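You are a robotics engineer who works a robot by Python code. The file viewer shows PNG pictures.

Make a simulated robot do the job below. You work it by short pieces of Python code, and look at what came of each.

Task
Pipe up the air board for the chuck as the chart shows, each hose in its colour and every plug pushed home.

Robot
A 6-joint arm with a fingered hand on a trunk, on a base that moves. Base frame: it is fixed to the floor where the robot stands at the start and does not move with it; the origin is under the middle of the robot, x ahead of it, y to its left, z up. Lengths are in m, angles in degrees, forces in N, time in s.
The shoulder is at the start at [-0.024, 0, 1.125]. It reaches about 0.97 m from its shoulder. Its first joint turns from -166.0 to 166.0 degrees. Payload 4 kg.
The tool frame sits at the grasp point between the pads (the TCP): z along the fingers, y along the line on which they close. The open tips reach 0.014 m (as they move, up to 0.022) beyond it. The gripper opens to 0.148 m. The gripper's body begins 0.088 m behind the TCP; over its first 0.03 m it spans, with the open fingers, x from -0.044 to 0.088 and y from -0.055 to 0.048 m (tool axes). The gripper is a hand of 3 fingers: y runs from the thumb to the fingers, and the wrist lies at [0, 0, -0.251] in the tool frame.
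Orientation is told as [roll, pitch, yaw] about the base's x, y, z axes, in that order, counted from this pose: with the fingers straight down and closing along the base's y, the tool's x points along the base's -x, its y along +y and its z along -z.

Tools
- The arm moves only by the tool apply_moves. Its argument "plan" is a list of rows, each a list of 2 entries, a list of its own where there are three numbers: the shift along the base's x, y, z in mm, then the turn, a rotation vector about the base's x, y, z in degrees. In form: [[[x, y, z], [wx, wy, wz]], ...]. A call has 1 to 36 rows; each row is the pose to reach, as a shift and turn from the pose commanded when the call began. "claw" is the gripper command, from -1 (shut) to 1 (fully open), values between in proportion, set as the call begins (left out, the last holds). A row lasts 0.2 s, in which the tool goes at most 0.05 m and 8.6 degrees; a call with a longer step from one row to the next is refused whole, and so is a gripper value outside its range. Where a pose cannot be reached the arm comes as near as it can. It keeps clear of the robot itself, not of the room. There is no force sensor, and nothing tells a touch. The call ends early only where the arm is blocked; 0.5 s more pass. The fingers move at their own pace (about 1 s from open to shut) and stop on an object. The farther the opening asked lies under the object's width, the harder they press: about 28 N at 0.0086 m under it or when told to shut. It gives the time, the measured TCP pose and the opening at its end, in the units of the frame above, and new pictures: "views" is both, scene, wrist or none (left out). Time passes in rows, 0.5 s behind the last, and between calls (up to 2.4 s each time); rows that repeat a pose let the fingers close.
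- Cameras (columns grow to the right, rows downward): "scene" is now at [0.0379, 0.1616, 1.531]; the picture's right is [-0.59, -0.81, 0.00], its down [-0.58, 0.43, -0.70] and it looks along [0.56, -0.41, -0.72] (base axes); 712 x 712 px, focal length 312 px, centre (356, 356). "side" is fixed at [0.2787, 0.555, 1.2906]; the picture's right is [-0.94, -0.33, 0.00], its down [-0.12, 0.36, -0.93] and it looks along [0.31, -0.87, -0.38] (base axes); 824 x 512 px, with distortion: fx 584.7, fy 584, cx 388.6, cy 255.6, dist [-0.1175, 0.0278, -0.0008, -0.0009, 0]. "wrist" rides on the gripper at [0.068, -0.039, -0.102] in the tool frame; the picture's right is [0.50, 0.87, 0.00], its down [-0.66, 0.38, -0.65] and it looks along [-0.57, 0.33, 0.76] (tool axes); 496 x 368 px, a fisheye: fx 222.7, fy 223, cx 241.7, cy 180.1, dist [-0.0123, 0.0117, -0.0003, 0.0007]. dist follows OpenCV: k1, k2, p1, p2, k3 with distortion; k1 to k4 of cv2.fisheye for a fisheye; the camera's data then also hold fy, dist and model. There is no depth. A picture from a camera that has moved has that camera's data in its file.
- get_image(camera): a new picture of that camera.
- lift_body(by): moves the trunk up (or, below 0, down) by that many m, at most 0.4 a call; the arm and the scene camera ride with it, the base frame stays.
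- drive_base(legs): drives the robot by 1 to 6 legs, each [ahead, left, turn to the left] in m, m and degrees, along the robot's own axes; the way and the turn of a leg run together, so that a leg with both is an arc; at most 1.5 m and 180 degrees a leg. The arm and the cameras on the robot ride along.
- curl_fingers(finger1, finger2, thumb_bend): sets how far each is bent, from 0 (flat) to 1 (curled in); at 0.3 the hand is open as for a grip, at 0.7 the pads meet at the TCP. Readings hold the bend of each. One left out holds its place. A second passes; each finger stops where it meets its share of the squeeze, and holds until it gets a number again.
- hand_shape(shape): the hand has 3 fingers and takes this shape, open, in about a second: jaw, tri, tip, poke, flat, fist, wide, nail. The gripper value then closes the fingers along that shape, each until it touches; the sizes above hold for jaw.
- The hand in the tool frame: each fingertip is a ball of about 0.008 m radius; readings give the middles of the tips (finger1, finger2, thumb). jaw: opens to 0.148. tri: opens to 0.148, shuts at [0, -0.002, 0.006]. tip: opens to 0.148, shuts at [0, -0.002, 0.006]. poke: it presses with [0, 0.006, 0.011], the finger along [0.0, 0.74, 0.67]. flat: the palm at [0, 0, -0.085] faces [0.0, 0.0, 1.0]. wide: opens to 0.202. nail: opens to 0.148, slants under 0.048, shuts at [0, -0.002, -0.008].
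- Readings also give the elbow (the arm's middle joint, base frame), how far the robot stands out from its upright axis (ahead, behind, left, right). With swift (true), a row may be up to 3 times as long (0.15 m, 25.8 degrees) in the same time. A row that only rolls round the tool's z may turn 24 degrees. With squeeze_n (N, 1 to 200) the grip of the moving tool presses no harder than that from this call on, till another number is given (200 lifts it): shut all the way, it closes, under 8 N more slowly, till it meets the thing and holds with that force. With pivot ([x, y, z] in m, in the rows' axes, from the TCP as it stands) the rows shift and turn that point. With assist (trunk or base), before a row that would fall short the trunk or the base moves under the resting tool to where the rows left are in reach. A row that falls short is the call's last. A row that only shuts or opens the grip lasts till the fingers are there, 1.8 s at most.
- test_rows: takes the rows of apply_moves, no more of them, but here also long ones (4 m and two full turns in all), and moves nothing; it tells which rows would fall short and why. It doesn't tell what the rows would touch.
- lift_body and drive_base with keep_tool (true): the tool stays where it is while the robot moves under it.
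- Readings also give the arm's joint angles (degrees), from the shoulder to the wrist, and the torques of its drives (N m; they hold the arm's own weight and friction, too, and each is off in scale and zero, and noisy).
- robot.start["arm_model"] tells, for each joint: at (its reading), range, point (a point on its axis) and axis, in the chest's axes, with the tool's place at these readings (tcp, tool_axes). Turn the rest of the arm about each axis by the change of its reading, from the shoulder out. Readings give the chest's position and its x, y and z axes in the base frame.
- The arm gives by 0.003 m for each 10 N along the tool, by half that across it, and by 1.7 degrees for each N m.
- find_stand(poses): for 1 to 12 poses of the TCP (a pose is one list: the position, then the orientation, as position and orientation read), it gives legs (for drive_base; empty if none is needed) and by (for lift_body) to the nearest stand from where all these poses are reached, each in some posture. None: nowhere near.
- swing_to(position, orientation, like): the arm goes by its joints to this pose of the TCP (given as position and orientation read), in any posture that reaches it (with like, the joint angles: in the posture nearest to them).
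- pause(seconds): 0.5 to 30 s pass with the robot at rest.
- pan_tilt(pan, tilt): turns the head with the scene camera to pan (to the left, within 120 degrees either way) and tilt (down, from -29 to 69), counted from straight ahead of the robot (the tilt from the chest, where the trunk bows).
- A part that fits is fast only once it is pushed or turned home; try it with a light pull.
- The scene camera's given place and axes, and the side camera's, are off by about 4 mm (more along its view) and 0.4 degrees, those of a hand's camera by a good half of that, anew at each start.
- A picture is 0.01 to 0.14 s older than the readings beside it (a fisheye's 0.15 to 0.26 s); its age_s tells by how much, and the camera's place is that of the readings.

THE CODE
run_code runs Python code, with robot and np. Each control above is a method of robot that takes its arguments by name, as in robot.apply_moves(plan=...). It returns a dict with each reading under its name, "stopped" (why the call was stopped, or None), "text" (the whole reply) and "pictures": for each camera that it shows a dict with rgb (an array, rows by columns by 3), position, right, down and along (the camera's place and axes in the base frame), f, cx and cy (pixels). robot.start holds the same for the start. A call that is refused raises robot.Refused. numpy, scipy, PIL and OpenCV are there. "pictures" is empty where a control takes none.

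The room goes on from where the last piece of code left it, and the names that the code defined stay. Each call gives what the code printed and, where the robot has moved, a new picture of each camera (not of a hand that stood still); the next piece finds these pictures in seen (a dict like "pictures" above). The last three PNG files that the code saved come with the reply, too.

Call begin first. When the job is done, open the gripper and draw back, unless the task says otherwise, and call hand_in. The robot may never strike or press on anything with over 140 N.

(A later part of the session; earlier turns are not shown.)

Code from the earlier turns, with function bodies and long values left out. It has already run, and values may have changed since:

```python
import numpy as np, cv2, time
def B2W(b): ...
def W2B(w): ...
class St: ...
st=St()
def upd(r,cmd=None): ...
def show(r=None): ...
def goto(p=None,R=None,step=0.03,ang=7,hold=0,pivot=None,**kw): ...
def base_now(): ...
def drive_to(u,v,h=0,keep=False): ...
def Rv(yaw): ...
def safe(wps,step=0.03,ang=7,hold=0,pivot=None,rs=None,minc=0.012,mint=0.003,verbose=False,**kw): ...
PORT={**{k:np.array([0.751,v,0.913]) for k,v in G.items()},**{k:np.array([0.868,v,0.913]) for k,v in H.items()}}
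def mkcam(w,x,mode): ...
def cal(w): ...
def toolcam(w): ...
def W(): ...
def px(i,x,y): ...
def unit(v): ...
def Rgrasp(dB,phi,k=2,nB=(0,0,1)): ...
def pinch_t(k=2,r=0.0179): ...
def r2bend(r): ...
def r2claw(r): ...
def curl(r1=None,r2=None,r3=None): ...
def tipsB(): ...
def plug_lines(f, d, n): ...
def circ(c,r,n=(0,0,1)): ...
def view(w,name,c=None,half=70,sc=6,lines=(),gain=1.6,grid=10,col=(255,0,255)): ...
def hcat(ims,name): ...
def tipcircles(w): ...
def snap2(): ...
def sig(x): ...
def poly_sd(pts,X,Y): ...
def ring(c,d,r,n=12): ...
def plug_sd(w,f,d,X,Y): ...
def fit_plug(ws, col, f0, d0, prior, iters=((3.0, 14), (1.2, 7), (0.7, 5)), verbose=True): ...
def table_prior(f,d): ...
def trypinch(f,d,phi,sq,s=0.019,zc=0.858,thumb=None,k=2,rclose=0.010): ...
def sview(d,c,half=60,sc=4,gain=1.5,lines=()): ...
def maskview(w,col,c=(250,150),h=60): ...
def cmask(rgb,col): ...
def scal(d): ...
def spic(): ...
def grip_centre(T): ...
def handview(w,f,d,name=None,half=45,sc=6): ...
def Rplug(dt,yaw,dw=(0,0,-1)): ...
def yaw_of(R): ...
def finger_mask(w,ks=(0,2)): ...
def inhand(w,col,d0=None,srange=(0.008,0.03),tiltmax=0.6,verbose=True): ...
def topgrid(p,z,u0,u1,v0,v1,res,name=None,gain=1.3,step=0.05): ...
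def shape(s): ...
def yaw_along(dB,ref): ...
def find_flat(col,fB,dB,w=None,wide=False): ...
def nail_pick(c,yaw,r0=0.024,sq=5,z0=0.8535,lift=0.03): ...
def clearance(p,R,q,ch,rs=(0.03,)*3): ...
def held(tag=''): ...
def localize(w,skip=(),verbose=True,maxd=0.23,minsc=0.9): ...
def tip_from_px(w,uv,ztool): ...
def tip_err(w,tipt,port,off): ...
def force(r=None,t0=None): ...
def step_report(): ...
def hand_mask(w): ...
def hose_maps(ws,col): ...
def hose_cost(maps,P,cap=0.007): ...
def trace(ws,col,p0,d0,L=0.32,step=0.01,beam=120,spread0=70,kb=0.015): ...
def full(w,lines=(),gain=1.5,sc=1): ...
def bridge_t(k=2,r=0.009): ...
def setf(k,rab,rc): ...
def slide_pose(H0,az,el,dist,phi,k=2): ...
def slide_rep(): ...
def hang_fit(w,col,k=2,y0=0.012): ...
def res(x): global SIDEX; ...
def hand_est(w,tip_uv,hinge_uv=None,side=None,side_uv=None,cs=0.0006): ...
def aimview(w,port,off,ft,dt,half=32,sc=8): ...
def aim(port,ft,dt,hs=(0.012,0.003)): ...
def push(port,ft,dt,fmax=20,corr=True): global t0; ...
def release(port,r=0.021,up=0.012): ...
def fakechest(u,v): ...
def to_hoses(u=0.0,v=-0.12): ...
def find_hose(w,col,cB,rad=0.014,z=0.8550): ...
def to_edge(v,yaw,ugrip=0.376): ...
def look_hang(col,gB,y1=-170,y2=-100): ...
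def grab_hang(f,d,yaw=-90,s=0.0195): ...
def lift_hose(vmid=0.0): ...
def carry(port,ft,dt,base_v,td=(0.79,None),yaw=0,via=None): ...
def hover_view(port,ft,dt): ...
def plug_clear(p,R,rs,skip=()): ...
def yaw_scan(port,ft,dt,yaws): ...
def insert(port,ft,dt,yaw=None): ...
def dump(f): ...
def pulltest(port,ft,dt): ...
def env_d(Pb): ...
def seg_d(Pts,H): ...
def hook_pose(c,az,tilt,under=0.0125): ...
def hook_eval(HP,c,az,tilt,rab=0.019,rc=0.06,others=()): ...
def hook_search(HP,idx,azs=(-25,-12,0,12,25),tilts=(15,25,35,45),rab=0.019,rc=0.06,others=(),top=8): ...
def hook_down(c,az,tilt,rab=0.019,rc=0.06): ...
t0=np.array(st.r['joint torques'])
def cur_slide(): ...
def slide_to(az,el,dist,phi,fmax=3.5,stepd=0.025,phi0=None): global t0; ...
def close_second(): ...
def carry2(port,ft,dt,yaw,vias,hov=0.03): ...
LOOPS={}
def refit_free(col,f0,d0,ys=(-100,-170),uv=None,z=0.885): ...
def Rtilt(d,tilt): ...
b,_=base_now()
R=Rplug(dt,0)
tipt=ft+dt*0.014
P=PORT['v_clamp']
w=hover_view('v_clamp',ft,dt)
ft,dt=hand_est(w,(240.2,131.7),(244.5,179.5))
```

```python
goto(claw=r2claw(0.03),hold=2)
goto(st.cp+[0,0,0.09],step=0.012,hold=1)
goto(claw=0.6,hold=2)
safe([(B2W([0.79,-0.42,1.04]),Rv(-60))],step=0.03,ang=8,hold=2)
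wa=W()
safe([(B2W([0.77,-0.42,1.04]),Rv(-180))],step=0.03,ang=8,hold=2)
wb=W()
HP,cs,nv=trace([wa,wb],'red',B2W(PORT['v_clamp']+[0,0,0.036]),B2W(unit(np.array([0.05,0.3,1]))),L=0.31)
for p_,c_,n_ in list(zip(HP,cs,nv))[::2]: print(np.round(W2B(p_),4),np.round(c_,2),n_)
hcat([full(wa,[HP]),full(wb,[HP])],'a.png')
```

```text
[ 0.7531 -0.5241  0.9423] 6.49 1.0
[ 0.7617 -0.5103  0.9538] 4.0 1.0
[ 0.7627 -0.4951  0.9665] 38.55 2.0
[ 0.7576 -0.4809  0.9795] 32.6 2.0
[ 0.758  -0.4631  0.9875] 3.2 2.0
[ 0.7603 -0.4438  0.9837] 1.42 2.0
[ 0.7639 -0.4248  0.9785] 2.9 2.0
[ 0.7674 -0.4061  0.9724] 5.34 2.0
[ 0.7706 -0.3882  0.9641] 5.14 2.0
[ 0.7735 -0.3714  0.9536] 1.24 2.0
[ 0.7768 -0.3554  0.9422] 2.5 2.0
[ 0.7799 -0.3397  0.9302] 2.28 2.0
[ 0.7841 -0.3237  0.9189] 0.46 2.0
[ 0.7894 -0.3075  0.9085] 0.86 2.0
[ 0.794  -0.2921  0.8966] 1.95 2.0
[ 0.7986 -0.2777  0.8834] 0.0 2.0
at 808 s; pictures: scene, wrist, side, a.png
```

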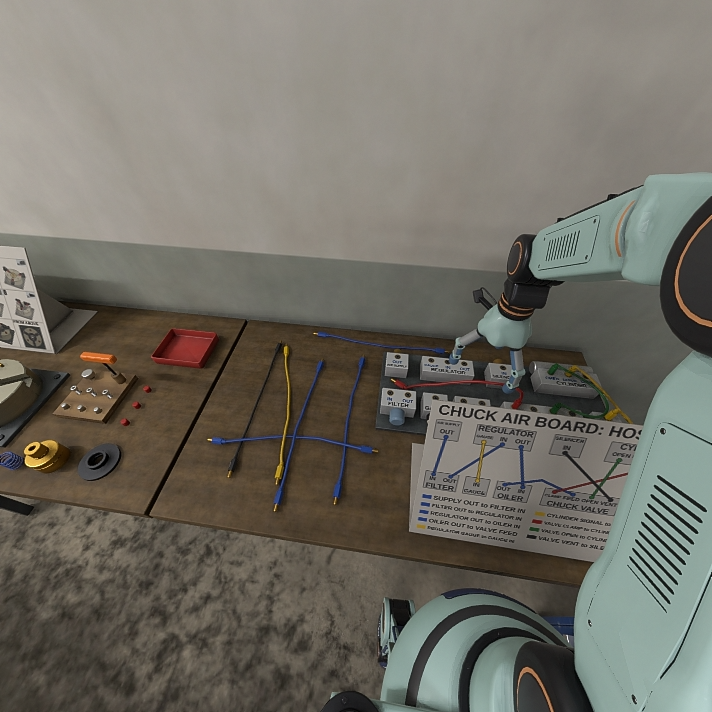

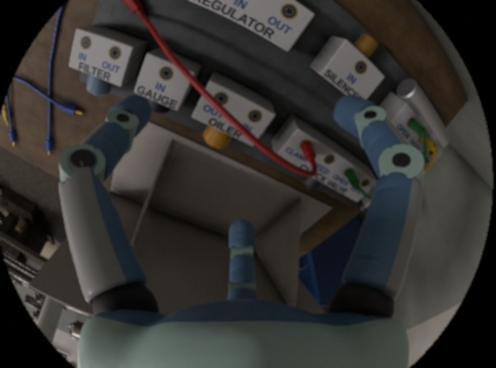

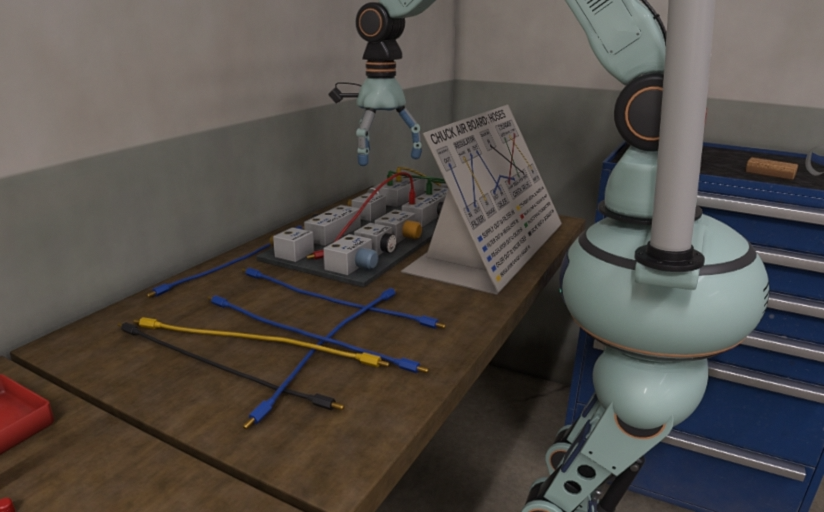

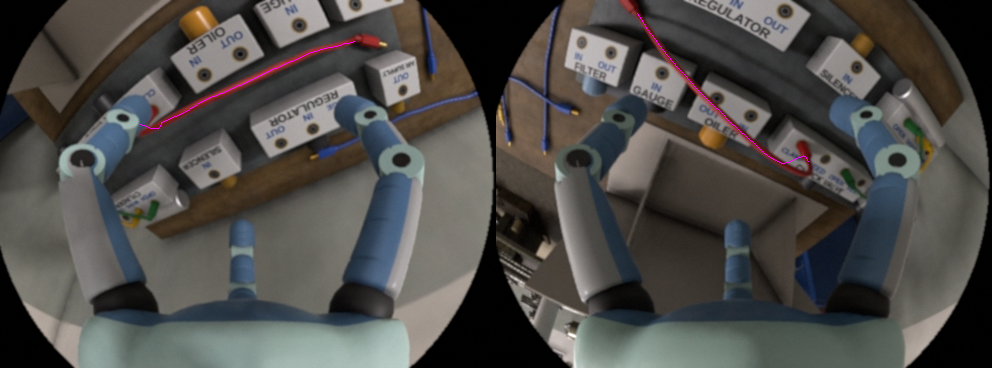

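```python
HPr=HP.copy()
ho=hook_search(HPr,[16,17,18],azs=(0,),tilts=(25,35),top=4)
def hook_do(c,az,tilt,rab=0.021,rc=0.06,lift=0.04):
    global t0
    p,R=hook_pose(c,az,tilt); rs=[rab,rab,rc]
    top=p.copy(); top[2]=max(p[2]+0.06,0.975)
    safe([(top,R)],ang=8,hold=1,squeeze_n=6)
    setf(2,rab,rc)
    safe([(p+[0,0,0.03],R)],step=0.012,hold=1,rs=rs)
    t0=np.array(st.r['joint torques'])
    safe([(p,R)],step=0.006,hold=2,rs=rs,mint=0.002); print(force(t0=t0)); w2=W()
    setf(2,0.009,None)
    r=robot.curl_fingers(finger1=0.712,finger2=0.712); upd(r,(st.cp,st.cR)); w3=W()
    goto(st.cp+[0,0,lift],step=0.008,hold=1)
    print(force(t0=t0),np.round(np.array(st.r['fingertips'])*1000,1).tolist()); w4=W()
    hcat([view(w_,None,c=(245,155),half=70,sc=3,gain=1.8,grid=0) for w_ in (w2,w3,w4)],'a.png')
H0=B2W(PORT['v_clamp']+[0,0,0.035])
hook_do(HPr[17],80,30,rab=0.023)
print(cur_slide())
```

```text
0.0067 i 16.0 az 81 tilt 35 [ 0.771 -0.388  0.964] {'blk': np.float64(34.4), 'chart': np.float64(87.3), 'plug': np.float64(93.1), 'hose': np.float64(5.7)}
0.0067 i 17.0 az 80 tilt 35 [ 0.772 -0.38   0.959] {'blk': np.float64(29.5), 'chart': np.float64(84.8), 'plug': np.float64(94.2), 'hose': np.float64(5.7)}
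0.0067 i 18.0 az 79 tilt 35 [ 0.774 -0.371  0.954] {'blk': np.float64(24.6), 'chart': np.float64(82.7), 'plug': np.float64(95.1), 'hose': np.float64(5.8)}
0.0065 i 16.0 az 81 tilt 25 [ 0.771 -0.388  0.964] {'blk': np.float64(35.1), 'chart': np.float64(100.9), 'plug': np.float64(101.4), 'hose': np.float64(5.6)}
[0.3469 0.0975 0.3592]
[ 0.2526 -0.3739 -0.1969] [[6.9, 3.9, 5.8], [-7.7, 2.8, 5.0], [-0.3, -63.5, 5.8]]
(np.float64(82.58083451968511), np.float64(17.30185411843287), np.float64(0.1530473346917419))
at 819 s; pictures: scene, wrist, side, a.png
```

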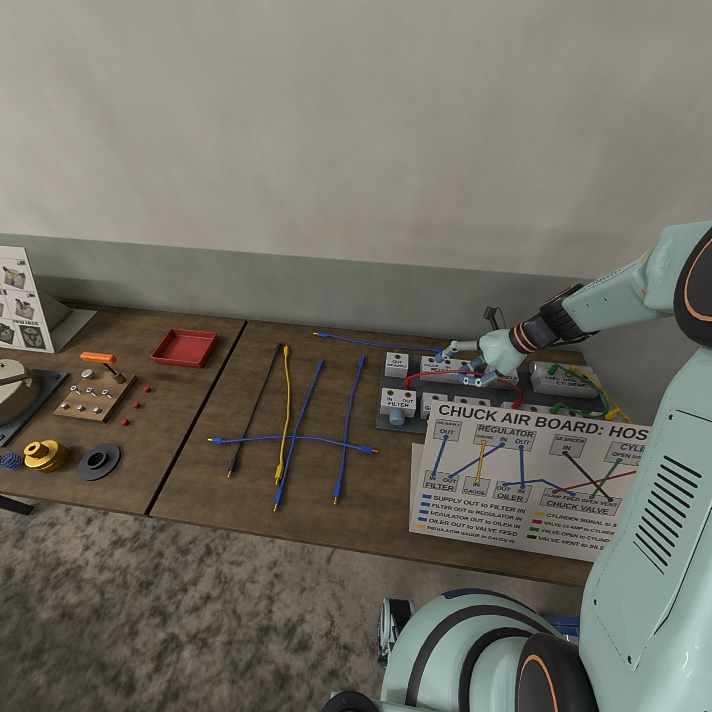

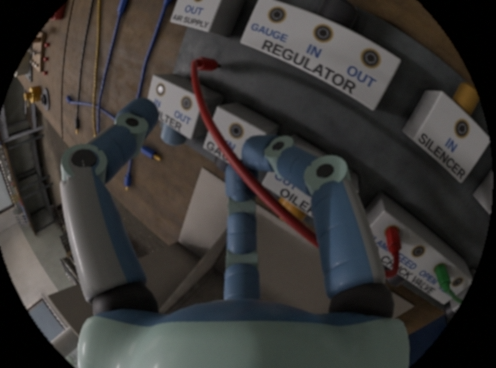

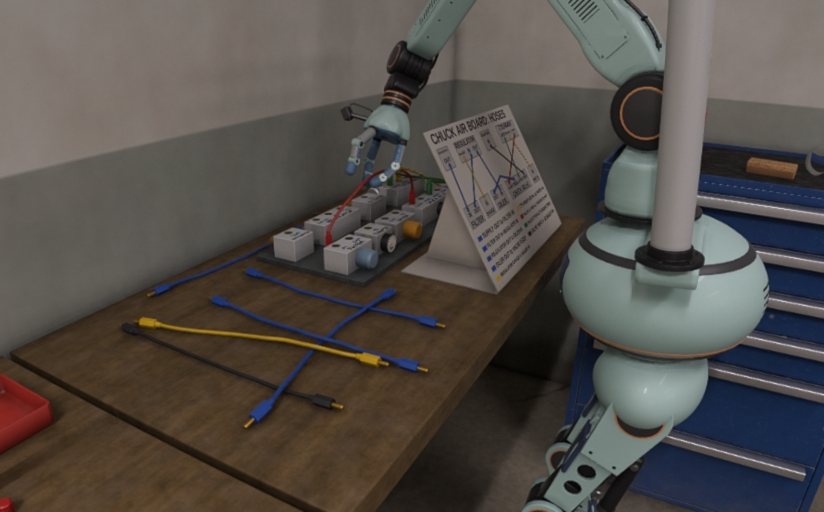

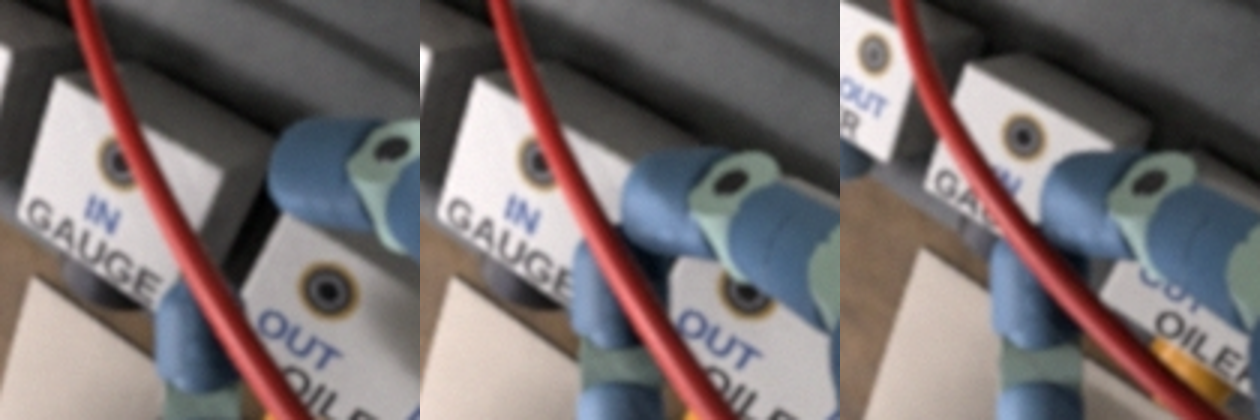

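```python
setf(2,None,0.03)
ok=slide_to(82,22,0.24,35)
w1=W()
if ok:
    setf(2,None,0.04)
    ok=slide_to(82,28,0.265,15)
w2=W()
hcat([view(w_,None,c=(230,135),half=90,sc=4,gain=1.8,grid=0) for w_ in (w1,w2)],'a.png')
```

```text
d 0.174 dF [-0.2 -0.4 -0.7] lag [ 2.  -0.4 -0.9] [[7.6, 3.7, 5.2], [-5.6, 4.1, 4.3], [0.6, -29.9, 6.2]]
d 0.196 dF [-0.7 -1.3  0.3] lag [ 0.5  0.5 -0.7] [[7.6, 3.7, 5.2], [-5.6, 4.1, 4.3], [0.6, -29.9, 6.2]]
d 0.218 dF [0.6 0.9 0.1] lag [1.1 0.1 1.3] [[7.6, 3.7, 5.2], [-5.6, 4.1, 4.3], [0.6, -29.9, 6.2]]
d 0.239 dF [-0.2 -0.2  0.2] lag [-0.6 -1.   0.2] [[7.6, 3.7, 5.2], [-5.6, 4.1, 4.3], [0.6, -29.9, 6.2]]
d 0.251 dF [-1.3 -0.6  0.9] lag [-0.7 -0.2 -0.9] [[7.6, 3.7, 5.2], [-5.6, 4.1, 4.3], [-0.2, -40.9, 6.1]]
d 0.263 dF [-0.9 -0.7 -1. ] lag [ 1.1 -1.2 -0.5] [[7.6, 4.8, 4.5], [-7.6, 4.5, 5.1], [-0.2, -40.9, 6.1]]
at 829 s; pictures: scene, wrist, side, a.png
```

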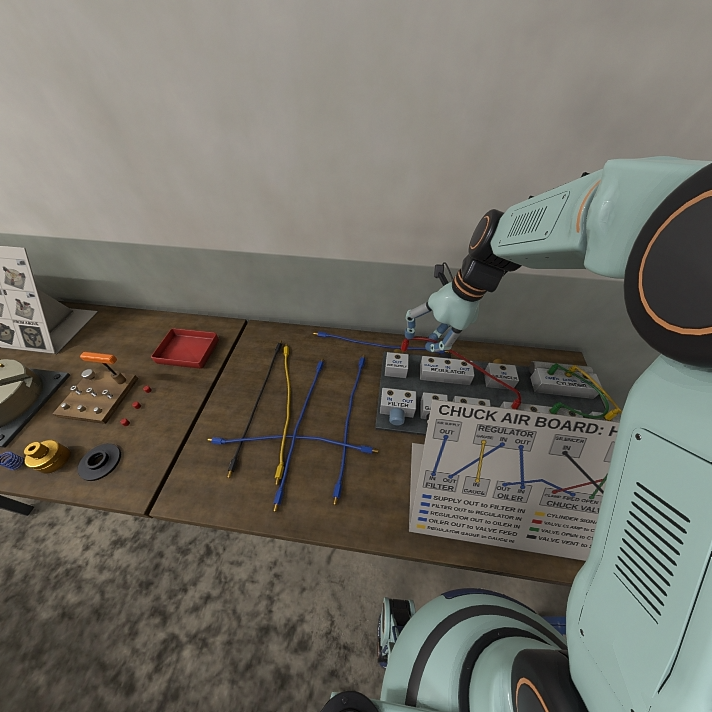

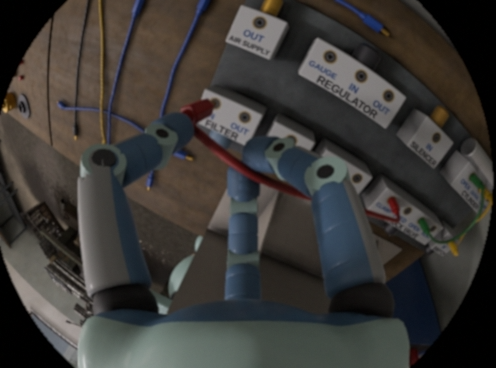

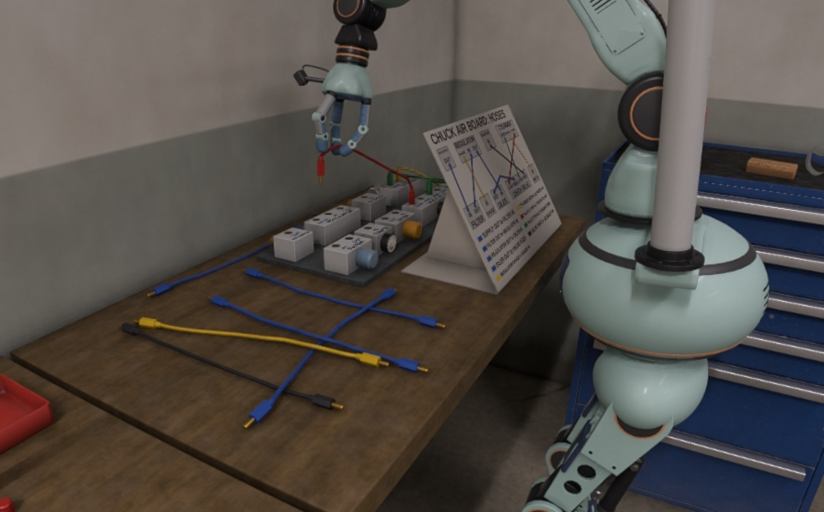

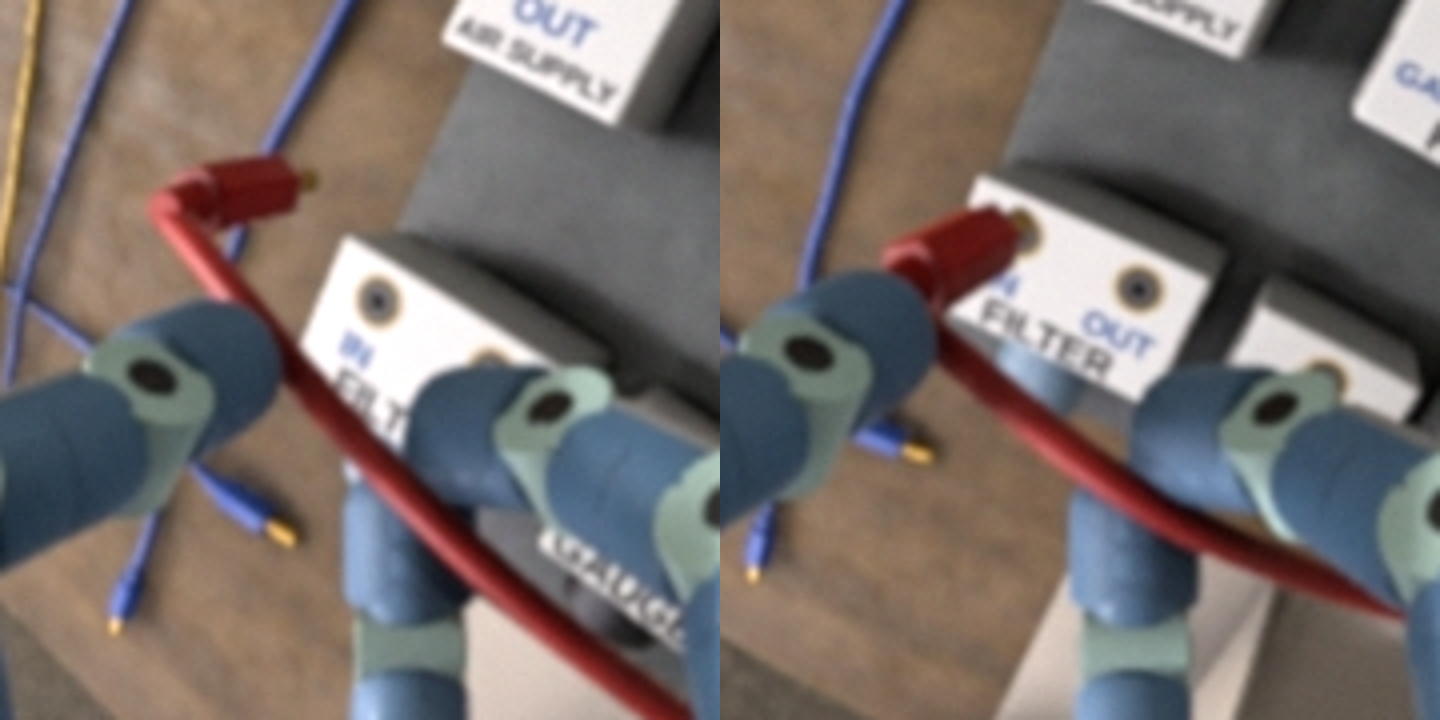

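```python
ok=slide_to(82,29,0.286,15)
ok=ok and slide_to(82,31,0.297,0); goto(hold=2)
def hang_show(col):
    w=W(); f,d,e_,s_=hang_fit(w,col)
    view(toolcam(w),'a.png',c=(235,150),half=60,sc=6,gain=1.8,grid=10,lines=plug_lines(f,d,np.array([1.,0,0]))); return e_
hang_show('red')
```

```text
d 0.284 dF [ 0.8  2.3 -0. ] lag [-0.2 -1.2 -1. ] [[7.0, 4.6, 5.2], [-7.4, 4.8, 5.1], [-0.2, -40.9, 6.1]]
d 0.290 dF [-0.3  0.9 -0.5] lag [-0.3 -2.1  0.9] [[7.0, 4.6, 5.2], [-7.4, 4.8, 5.1], [-0.2, -40.9, 6.1]]
d 0.299 dF [ 0.1  0.3 -0.6] lag [0.4 1.7 0.9] [[7.0, 4.6, 5.2], [-7.4, 4.8, 5.1], [-0.2, -40.9, 6.1]]
hang: at tip level e 12.8 s 15.3 lateral 1.9 [-0.09 -0.12  0.99] err 0.35
at 836 s; pictures: scene, wrist, side, a.png
```

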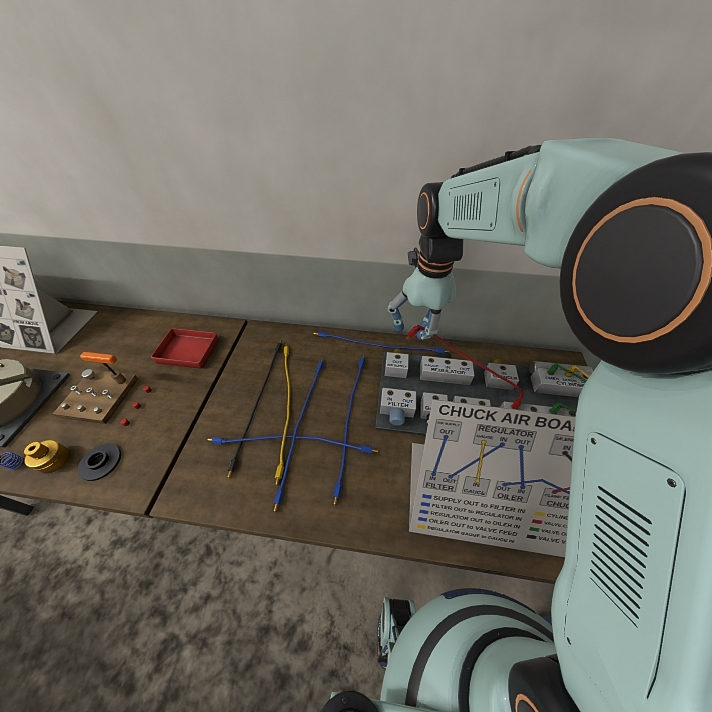

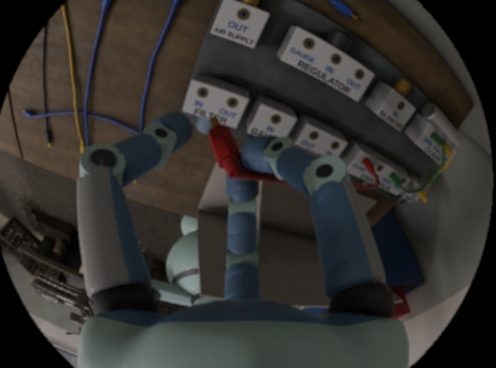

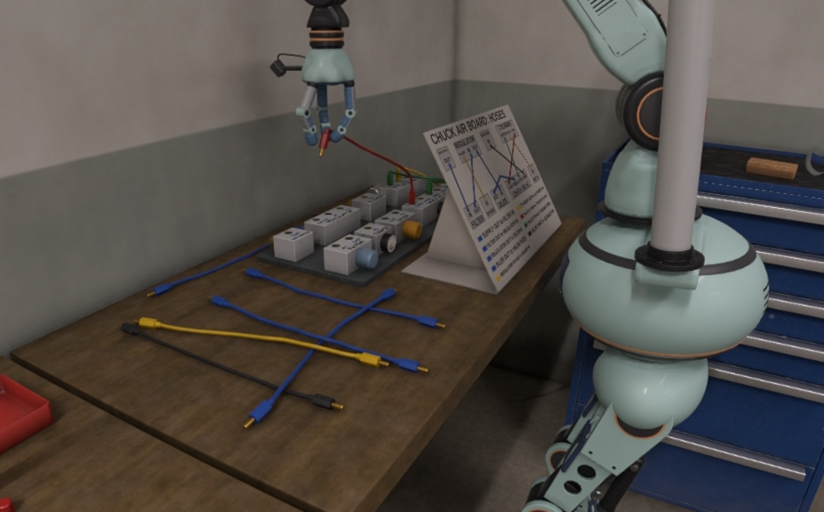

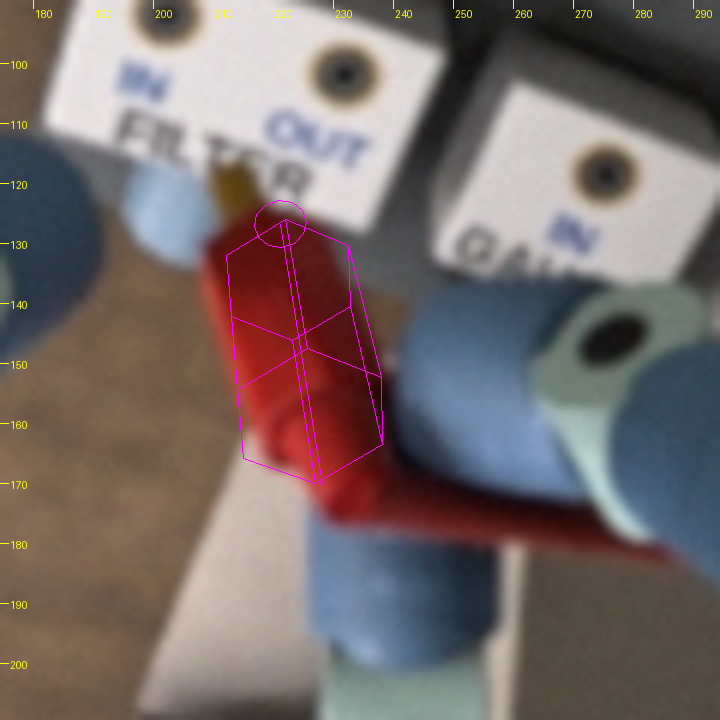

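```python
w=close_second()
```

```text
[[7.0, 4.6, 5.2], [-7.4, 4.8, 5.1], [-0.2, -33.5, 9.7]]
[[5.5, 4.0, 5.3], [-7.6, 4.3, 6.1], [0.1, -23.1, 9.8]]
[[3.8, 5.4, 4.0], [-5.6, 4.6, 3.6], [0.0, -18.8, 7.9]]
held  c [ 0.1 -6.4  5.2] rad 12.4 open 0.0051
at 842 s; pictures: scene, wrist, side, a.png
```

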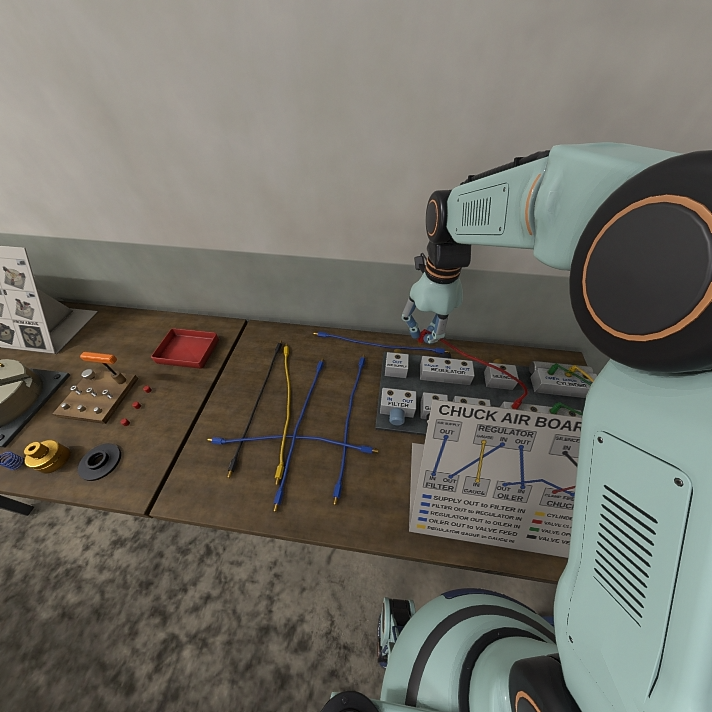

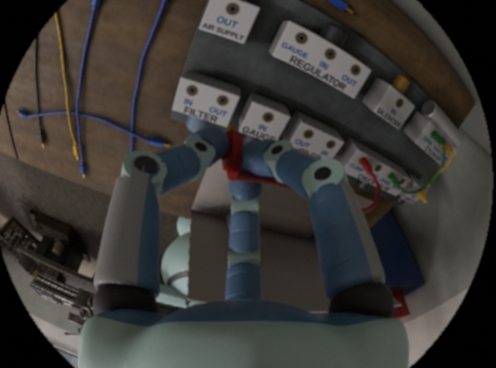

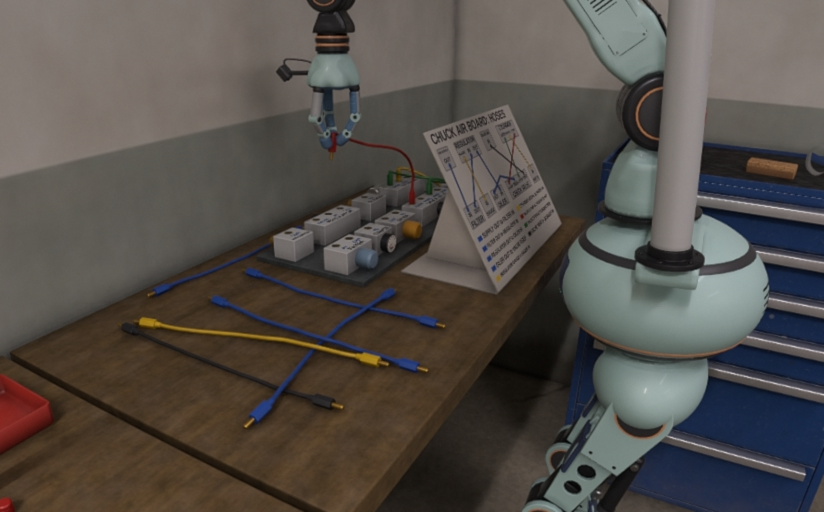

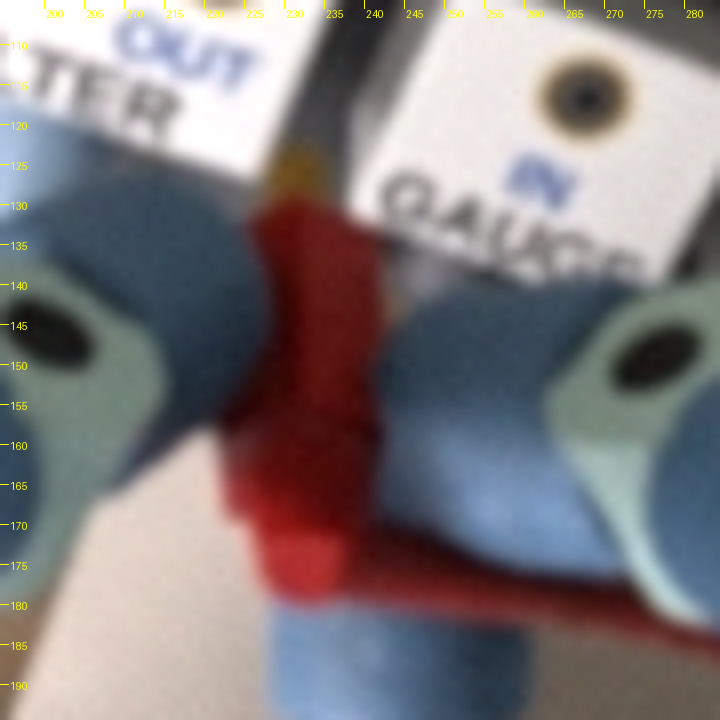

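```python
ft,dt=hand_est(w,(231.5,126.5),(232,174.5))
yaw_scan('c_clamp',ft,dt,[-30,-15,0,15,30])
safe([(B2W([0.785,-0.42,1.17]),Rv(-160)),(B2W([0.77,-0.51,1.195]),Rv(-90))],step=0.012,ang=6,hold=1); held()
drive_to(0.272,-0.53,0,keep=True); held()
carry2('c_clamp',ft,dt,0,[(0.80,-0.61,1.17,-30),(0.85,-0.69,1.08),(0.87,-0.72,1.01)])
w=hover_view('c_clamp',ft,dt)
```

```text
tip [ 1.2 -9.3 39.4] d [ 0.047 -0.071  0.996] tilt 4.9 s 20.3 res 0.3
plug clearance by yaw -30:4/1 -15:10/10 0:16/17 15:10/9 30:4/1
held  c [ 0.1 -6.   5.3] rad 12.0 open 0.0051
base (array([ 0.2718, -0.5281]), 0.40000000000000036) None chest [ 0.2349 -0.5296  1.1705] [0.549, 0.26, 0.334, 0.26]
held  c [ 0.1 -6.   5.3] rad 12.0 open 0.0051
max dist 0.25031459449110843
held  c [-0.6 -6.1  5.6] rad 11.9 open 0.0046
loc ['c_clamp'] [[0.2, -1.3]] -> [ 0.19 -1.3 ]
at 856 s; pictures: scene, wrist, side, a.png
```

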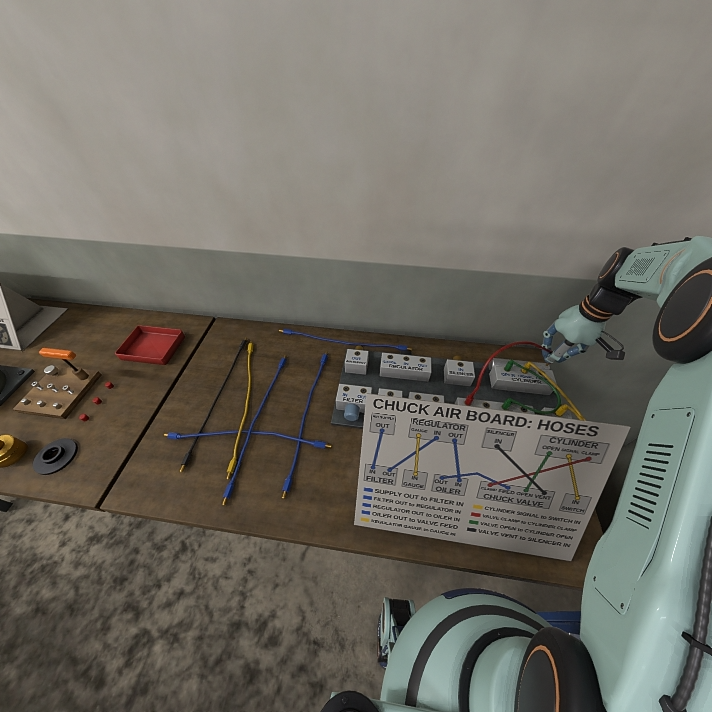

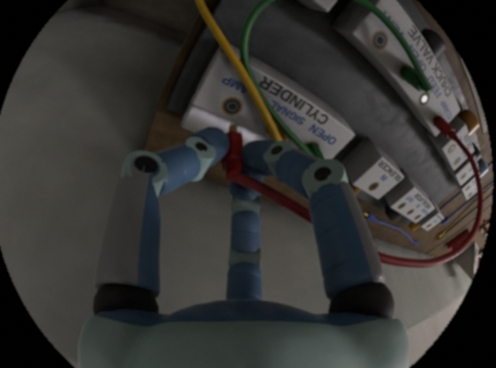

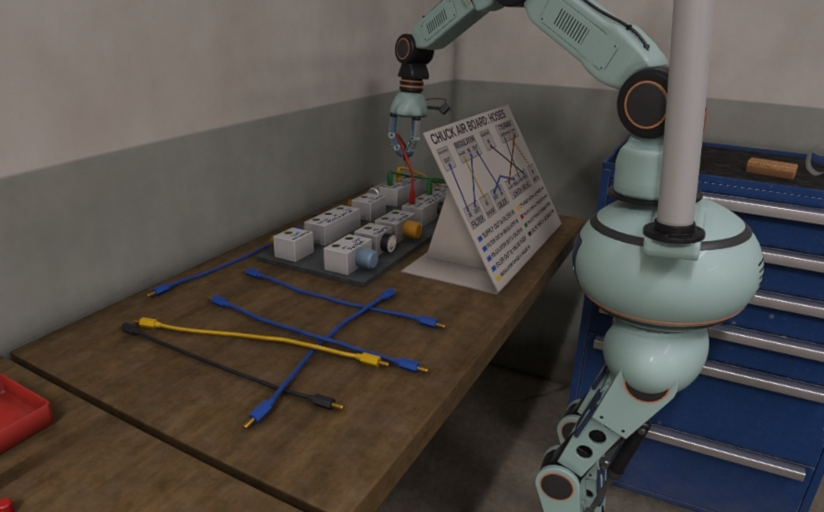

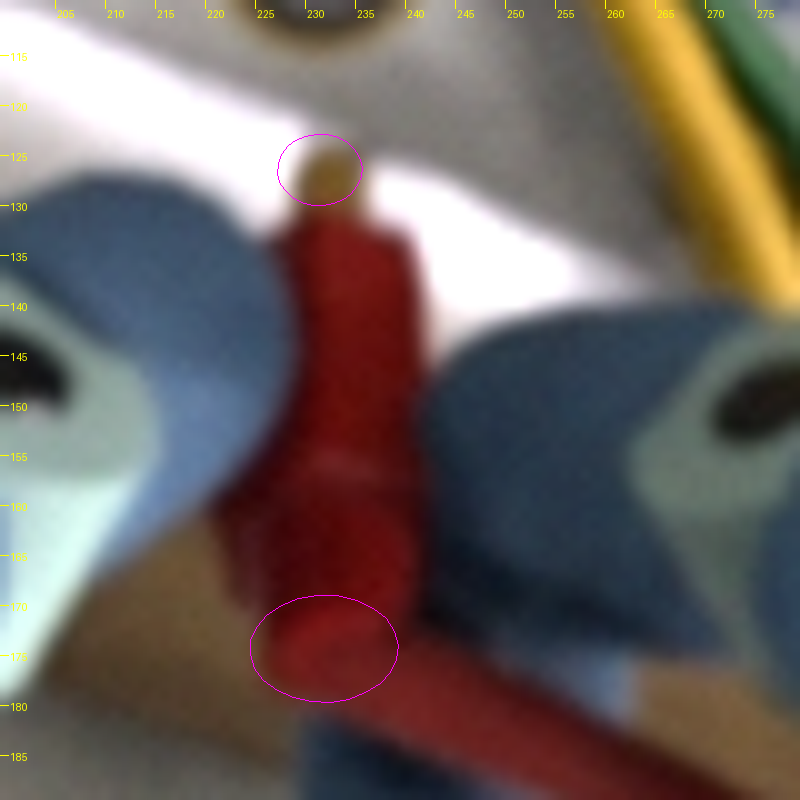

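```python
ft,dt=hand_est(w,(232.6,127.6),(231.7,175))
print(insert('c_clamp',ft,dt,0)); show()
```

```text
tip [ 0.7 -8.1 39.7] d [ 0.047 -0.05   0.998] tilt 3.9 s 20.2 res 0.4
held  c [-0.6 -6.1  5.6] rad 11.9 open 0.0046
loc ['c_clamp'] [[-0.1, -0.6]] -> [-0.13 -0.59]
err [ 1.5  0.3 30.4]
no ports seen
err [-0.6  1.4 12.4]
no ports seen
err [0.7 0.5 3.9]
push depth:F -0.2:0(-0,-0) 1.6:2(-0,0) 3.2:3(-0,0) 4.5:4(0,-0) 8.2:3(0,-0) 9.6:5(-0,-0) 10.1:7(-0,-0) 10.2:9(1,0) 11.8:14(-0,0) 14.1:11(0,1) 16.2:12(1,1) 16.4:15(-0,1) 16.7:19(0,2) 16.3:21(-1,3)
held  c [-2.5 -5.6  5.5] rad 11.6 open 0.006
pull depth:F 15.1:1 14.8:-0 14.3:-3 13.9:-7 16.1:6 15.7:-0 HOLDS
True
t 875.2 B [ 0.8704 -0.7219  0.943 ] ori [2.8, -2.6, -10.0] open 0.0257 bend [0.63, 0.63, 0.64] q [19.4, 49.9, 0.0, 71.2, 6.1, 53.8, -112.6] stop None
at 875 s; pictures: scene, wrist, side, a.png
```

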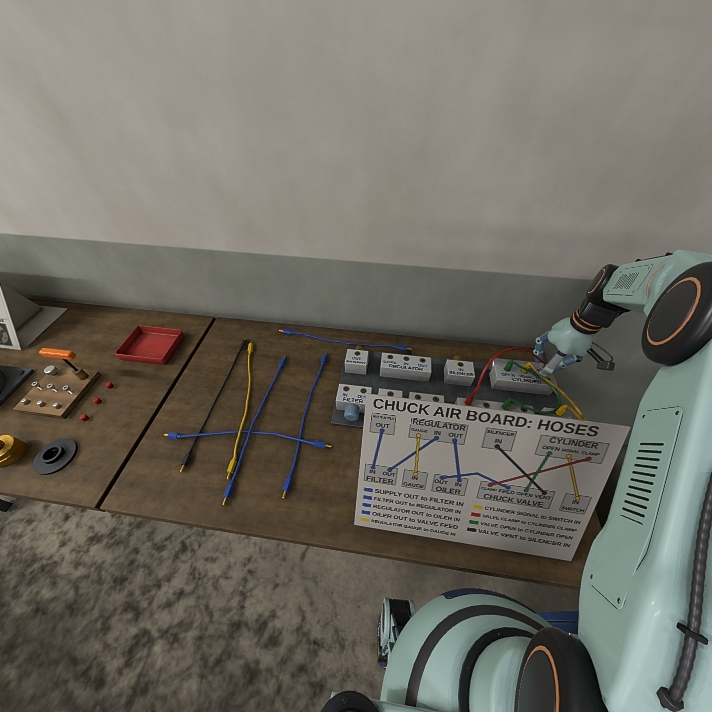

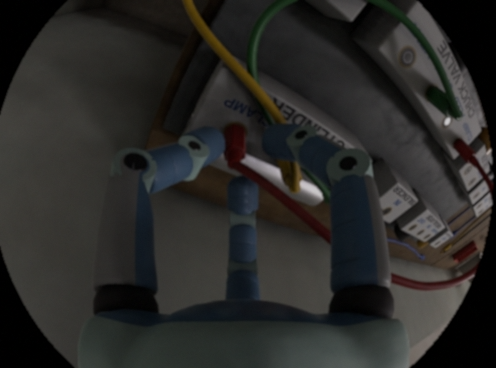

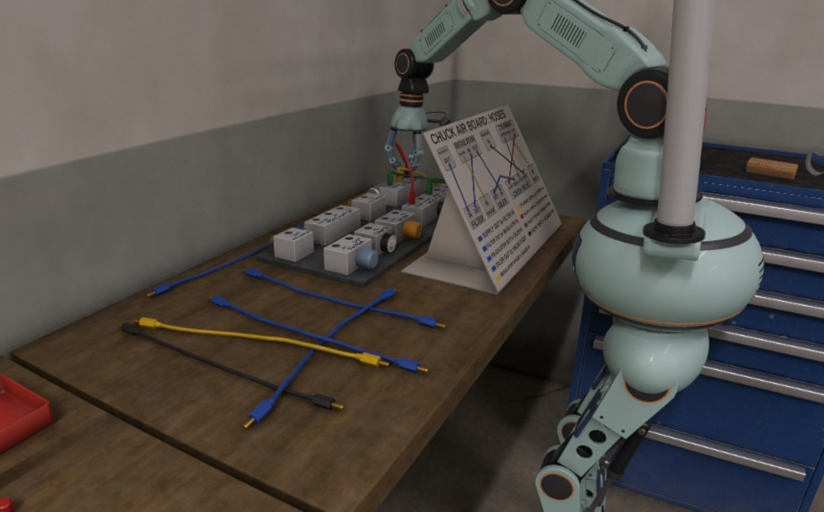

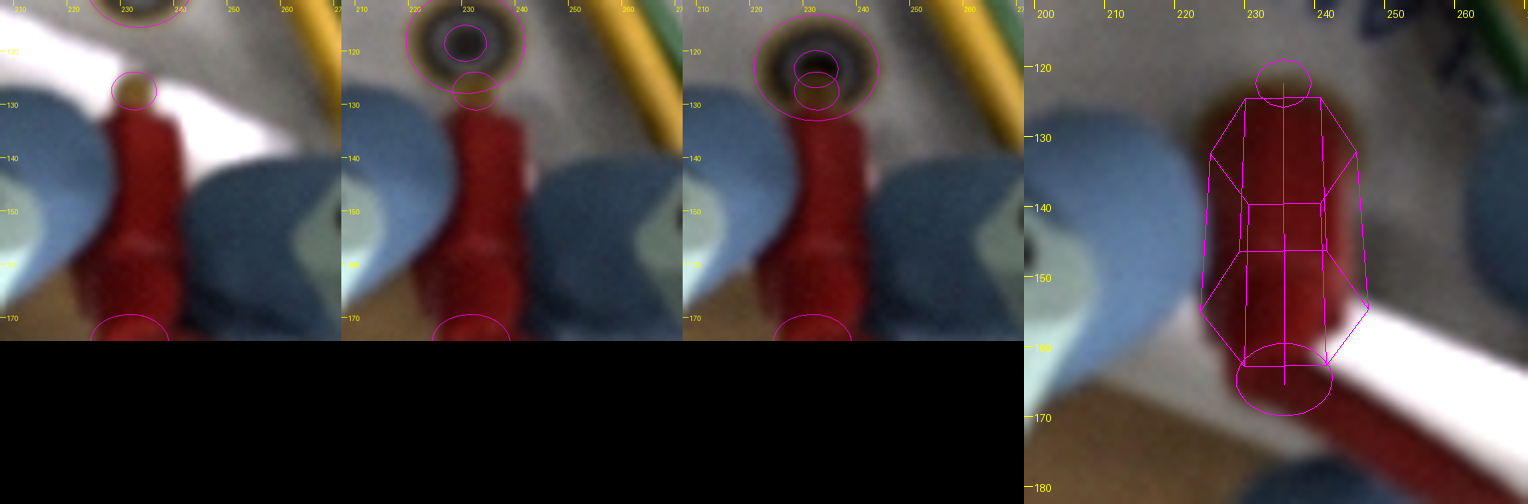

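```python
goto(st.cp+[0,0,0.06],step=0.012,hold=1)
goto(st.cp+[0,0,0.09],step=0.02,claw=0.6,hold=2)
safe([(B2W([0.82,-0.62,1.10]),Rv(-60))],step=0.03,ang=8,hold=2); wa=W()
safe([(B2W([0.78,-0.62,1.10]),Rv(-170))],step=0.03,ang=8,hold=2); wb=W()
R1,cs,nv=trace([wa,wb],'red',B2W(PORT['c_clamp']+[0,0,0.036]),B2W(unit(np.array([-0.3,0.7,0.6]))),L=0.30)
print(W2B(R1).round(3)[::3].tolist(),np.round(cs,1)[::3]); LOOPS['red']=R1
hcat([full(wa,[R1],gain=2),full(wb,[R1],gain=2)],'a.png')
sp=to_hoses()
topgrid(sp,0.855,0.40,1.02,-0.30,0.30,0.0008,gain=1.4).save('b.png')
dump(cmask)
```

```text
[[0.873, -0.724, 0.942], [0.859, -0.71, 0.963], [0.848, -0.694, 0.987], [0.838, -0.682, 1.012], [0.829, -0.673, 1.039], [0.83, -0.663, 1.067], [0.834, -0.653, 1.095], [0.838, -0.641, 1.122], [0.839, -0.63, 1.15], [0.835, -0.62, 1.178], [0.83, -0.609, 1.206]] [15.9  4.   4.   4.  24.4 53.  53.   8.   8.   8.   8. ]
base (array([ 0.0012, -0.1343]), 0.6999999999999993) None chest [-0.0341 -0.1329  1.1703] [0.473, 0.26, 0.334, 0.26]

 cv2 GaussianBlur + NULL|self rgb astype + NULL|self np float32 ()1 (0, 0) 0.6 ()3 2 <binary_op +> =>a, a (Ellipsis, 0) <binary_subscr> a (Ellipsis, 1) <binary_subscr> a (Ellipsis, 2) <binary_subscr> =>B_, G_ =>R_ 
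 R_, G_ <binary_op +> 2 <binary_op /> B_ <binary_op -> =>yl 
 np maximum + NULL|self sig + NULL yl 33 <binary_op -> 3 <binary_op /> ()1 sig + NULL 0.52 B_, R_ <binary_op /> <binary_op -> 0.03 <binary_op /> ()1 <binary_op *> sig + NULL yl 52 <binary_op -> 4 <binary_op /> ()1 ()2 sig + NULL G_, R_ <binary_op /> 0.55 <binary_op -> 0.03 <binary_op /> ()1 <binary_op *> sig + NULL 1.0 G_, R_ <binary_op /> <binary_op -> 0.03 <binary_op /> ()1 <binary_op *> =>brass 
 col 'yellow' <compare_op bool(==)> <pop_jump_if_fa to L1> brass =>m 
 m, brass <build_tuple> <return_value> 
 col 'red' <compare_op bool(==)> <pop_jump_if_fa to L2> sig + NULL 0.5 G_, R_ <binary_op /> <binary_op -> 0.04 <binary_op /> ()1 sig + NULL R_ 15 <binary_op -> 3 <binary_op /> ()1 <binary_op *> =>m 
 m, brass <build_tuple> <return_value> 
 col 'green' <compare_op bool(==)> <pop_jump_if_fa to L3> sig + NULL G_, R_ <binary_op /> 1.25 <binary_op -> 0.08 <binary_op /> ()1 sig + NULL G_, B_ <binary_op /> 1.25 <binary_op -> 0.06 <binary_op /> ()1 <binary_op *> =>m 
 m, brass <build_tuple> <return_value> 
 col 'blue' <compare_op bool(==)> <pop_jump_if_fa to L4> sig + NULL B_, G_ <binary_op /> 1.55 <binary_op -> 0.06 <binary_op /> ()1 =>m 
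 m, brass <build_tuple> <return_value> 
 col 'black' <compare_op bool(==)> <pop_jump_if_fa to L5> sig + NULL B_, R_ <binary_op /> 0.88 <binary_op -> 0.04 <binary_op /> ()1 sig + NULL 1.3 B_, R_ <binary_op /> <binary_op -> 0.04 <binary_op /> ()1 <binary_op *> sig + NULL 52 G_ <binary_op -> 4 <binary_op /> ()1 <binary_op *> =>m 
 m brass <build_tuple> <return_value>
at 896 s; pictures: scene, wrist, side, a.png, b.png
```

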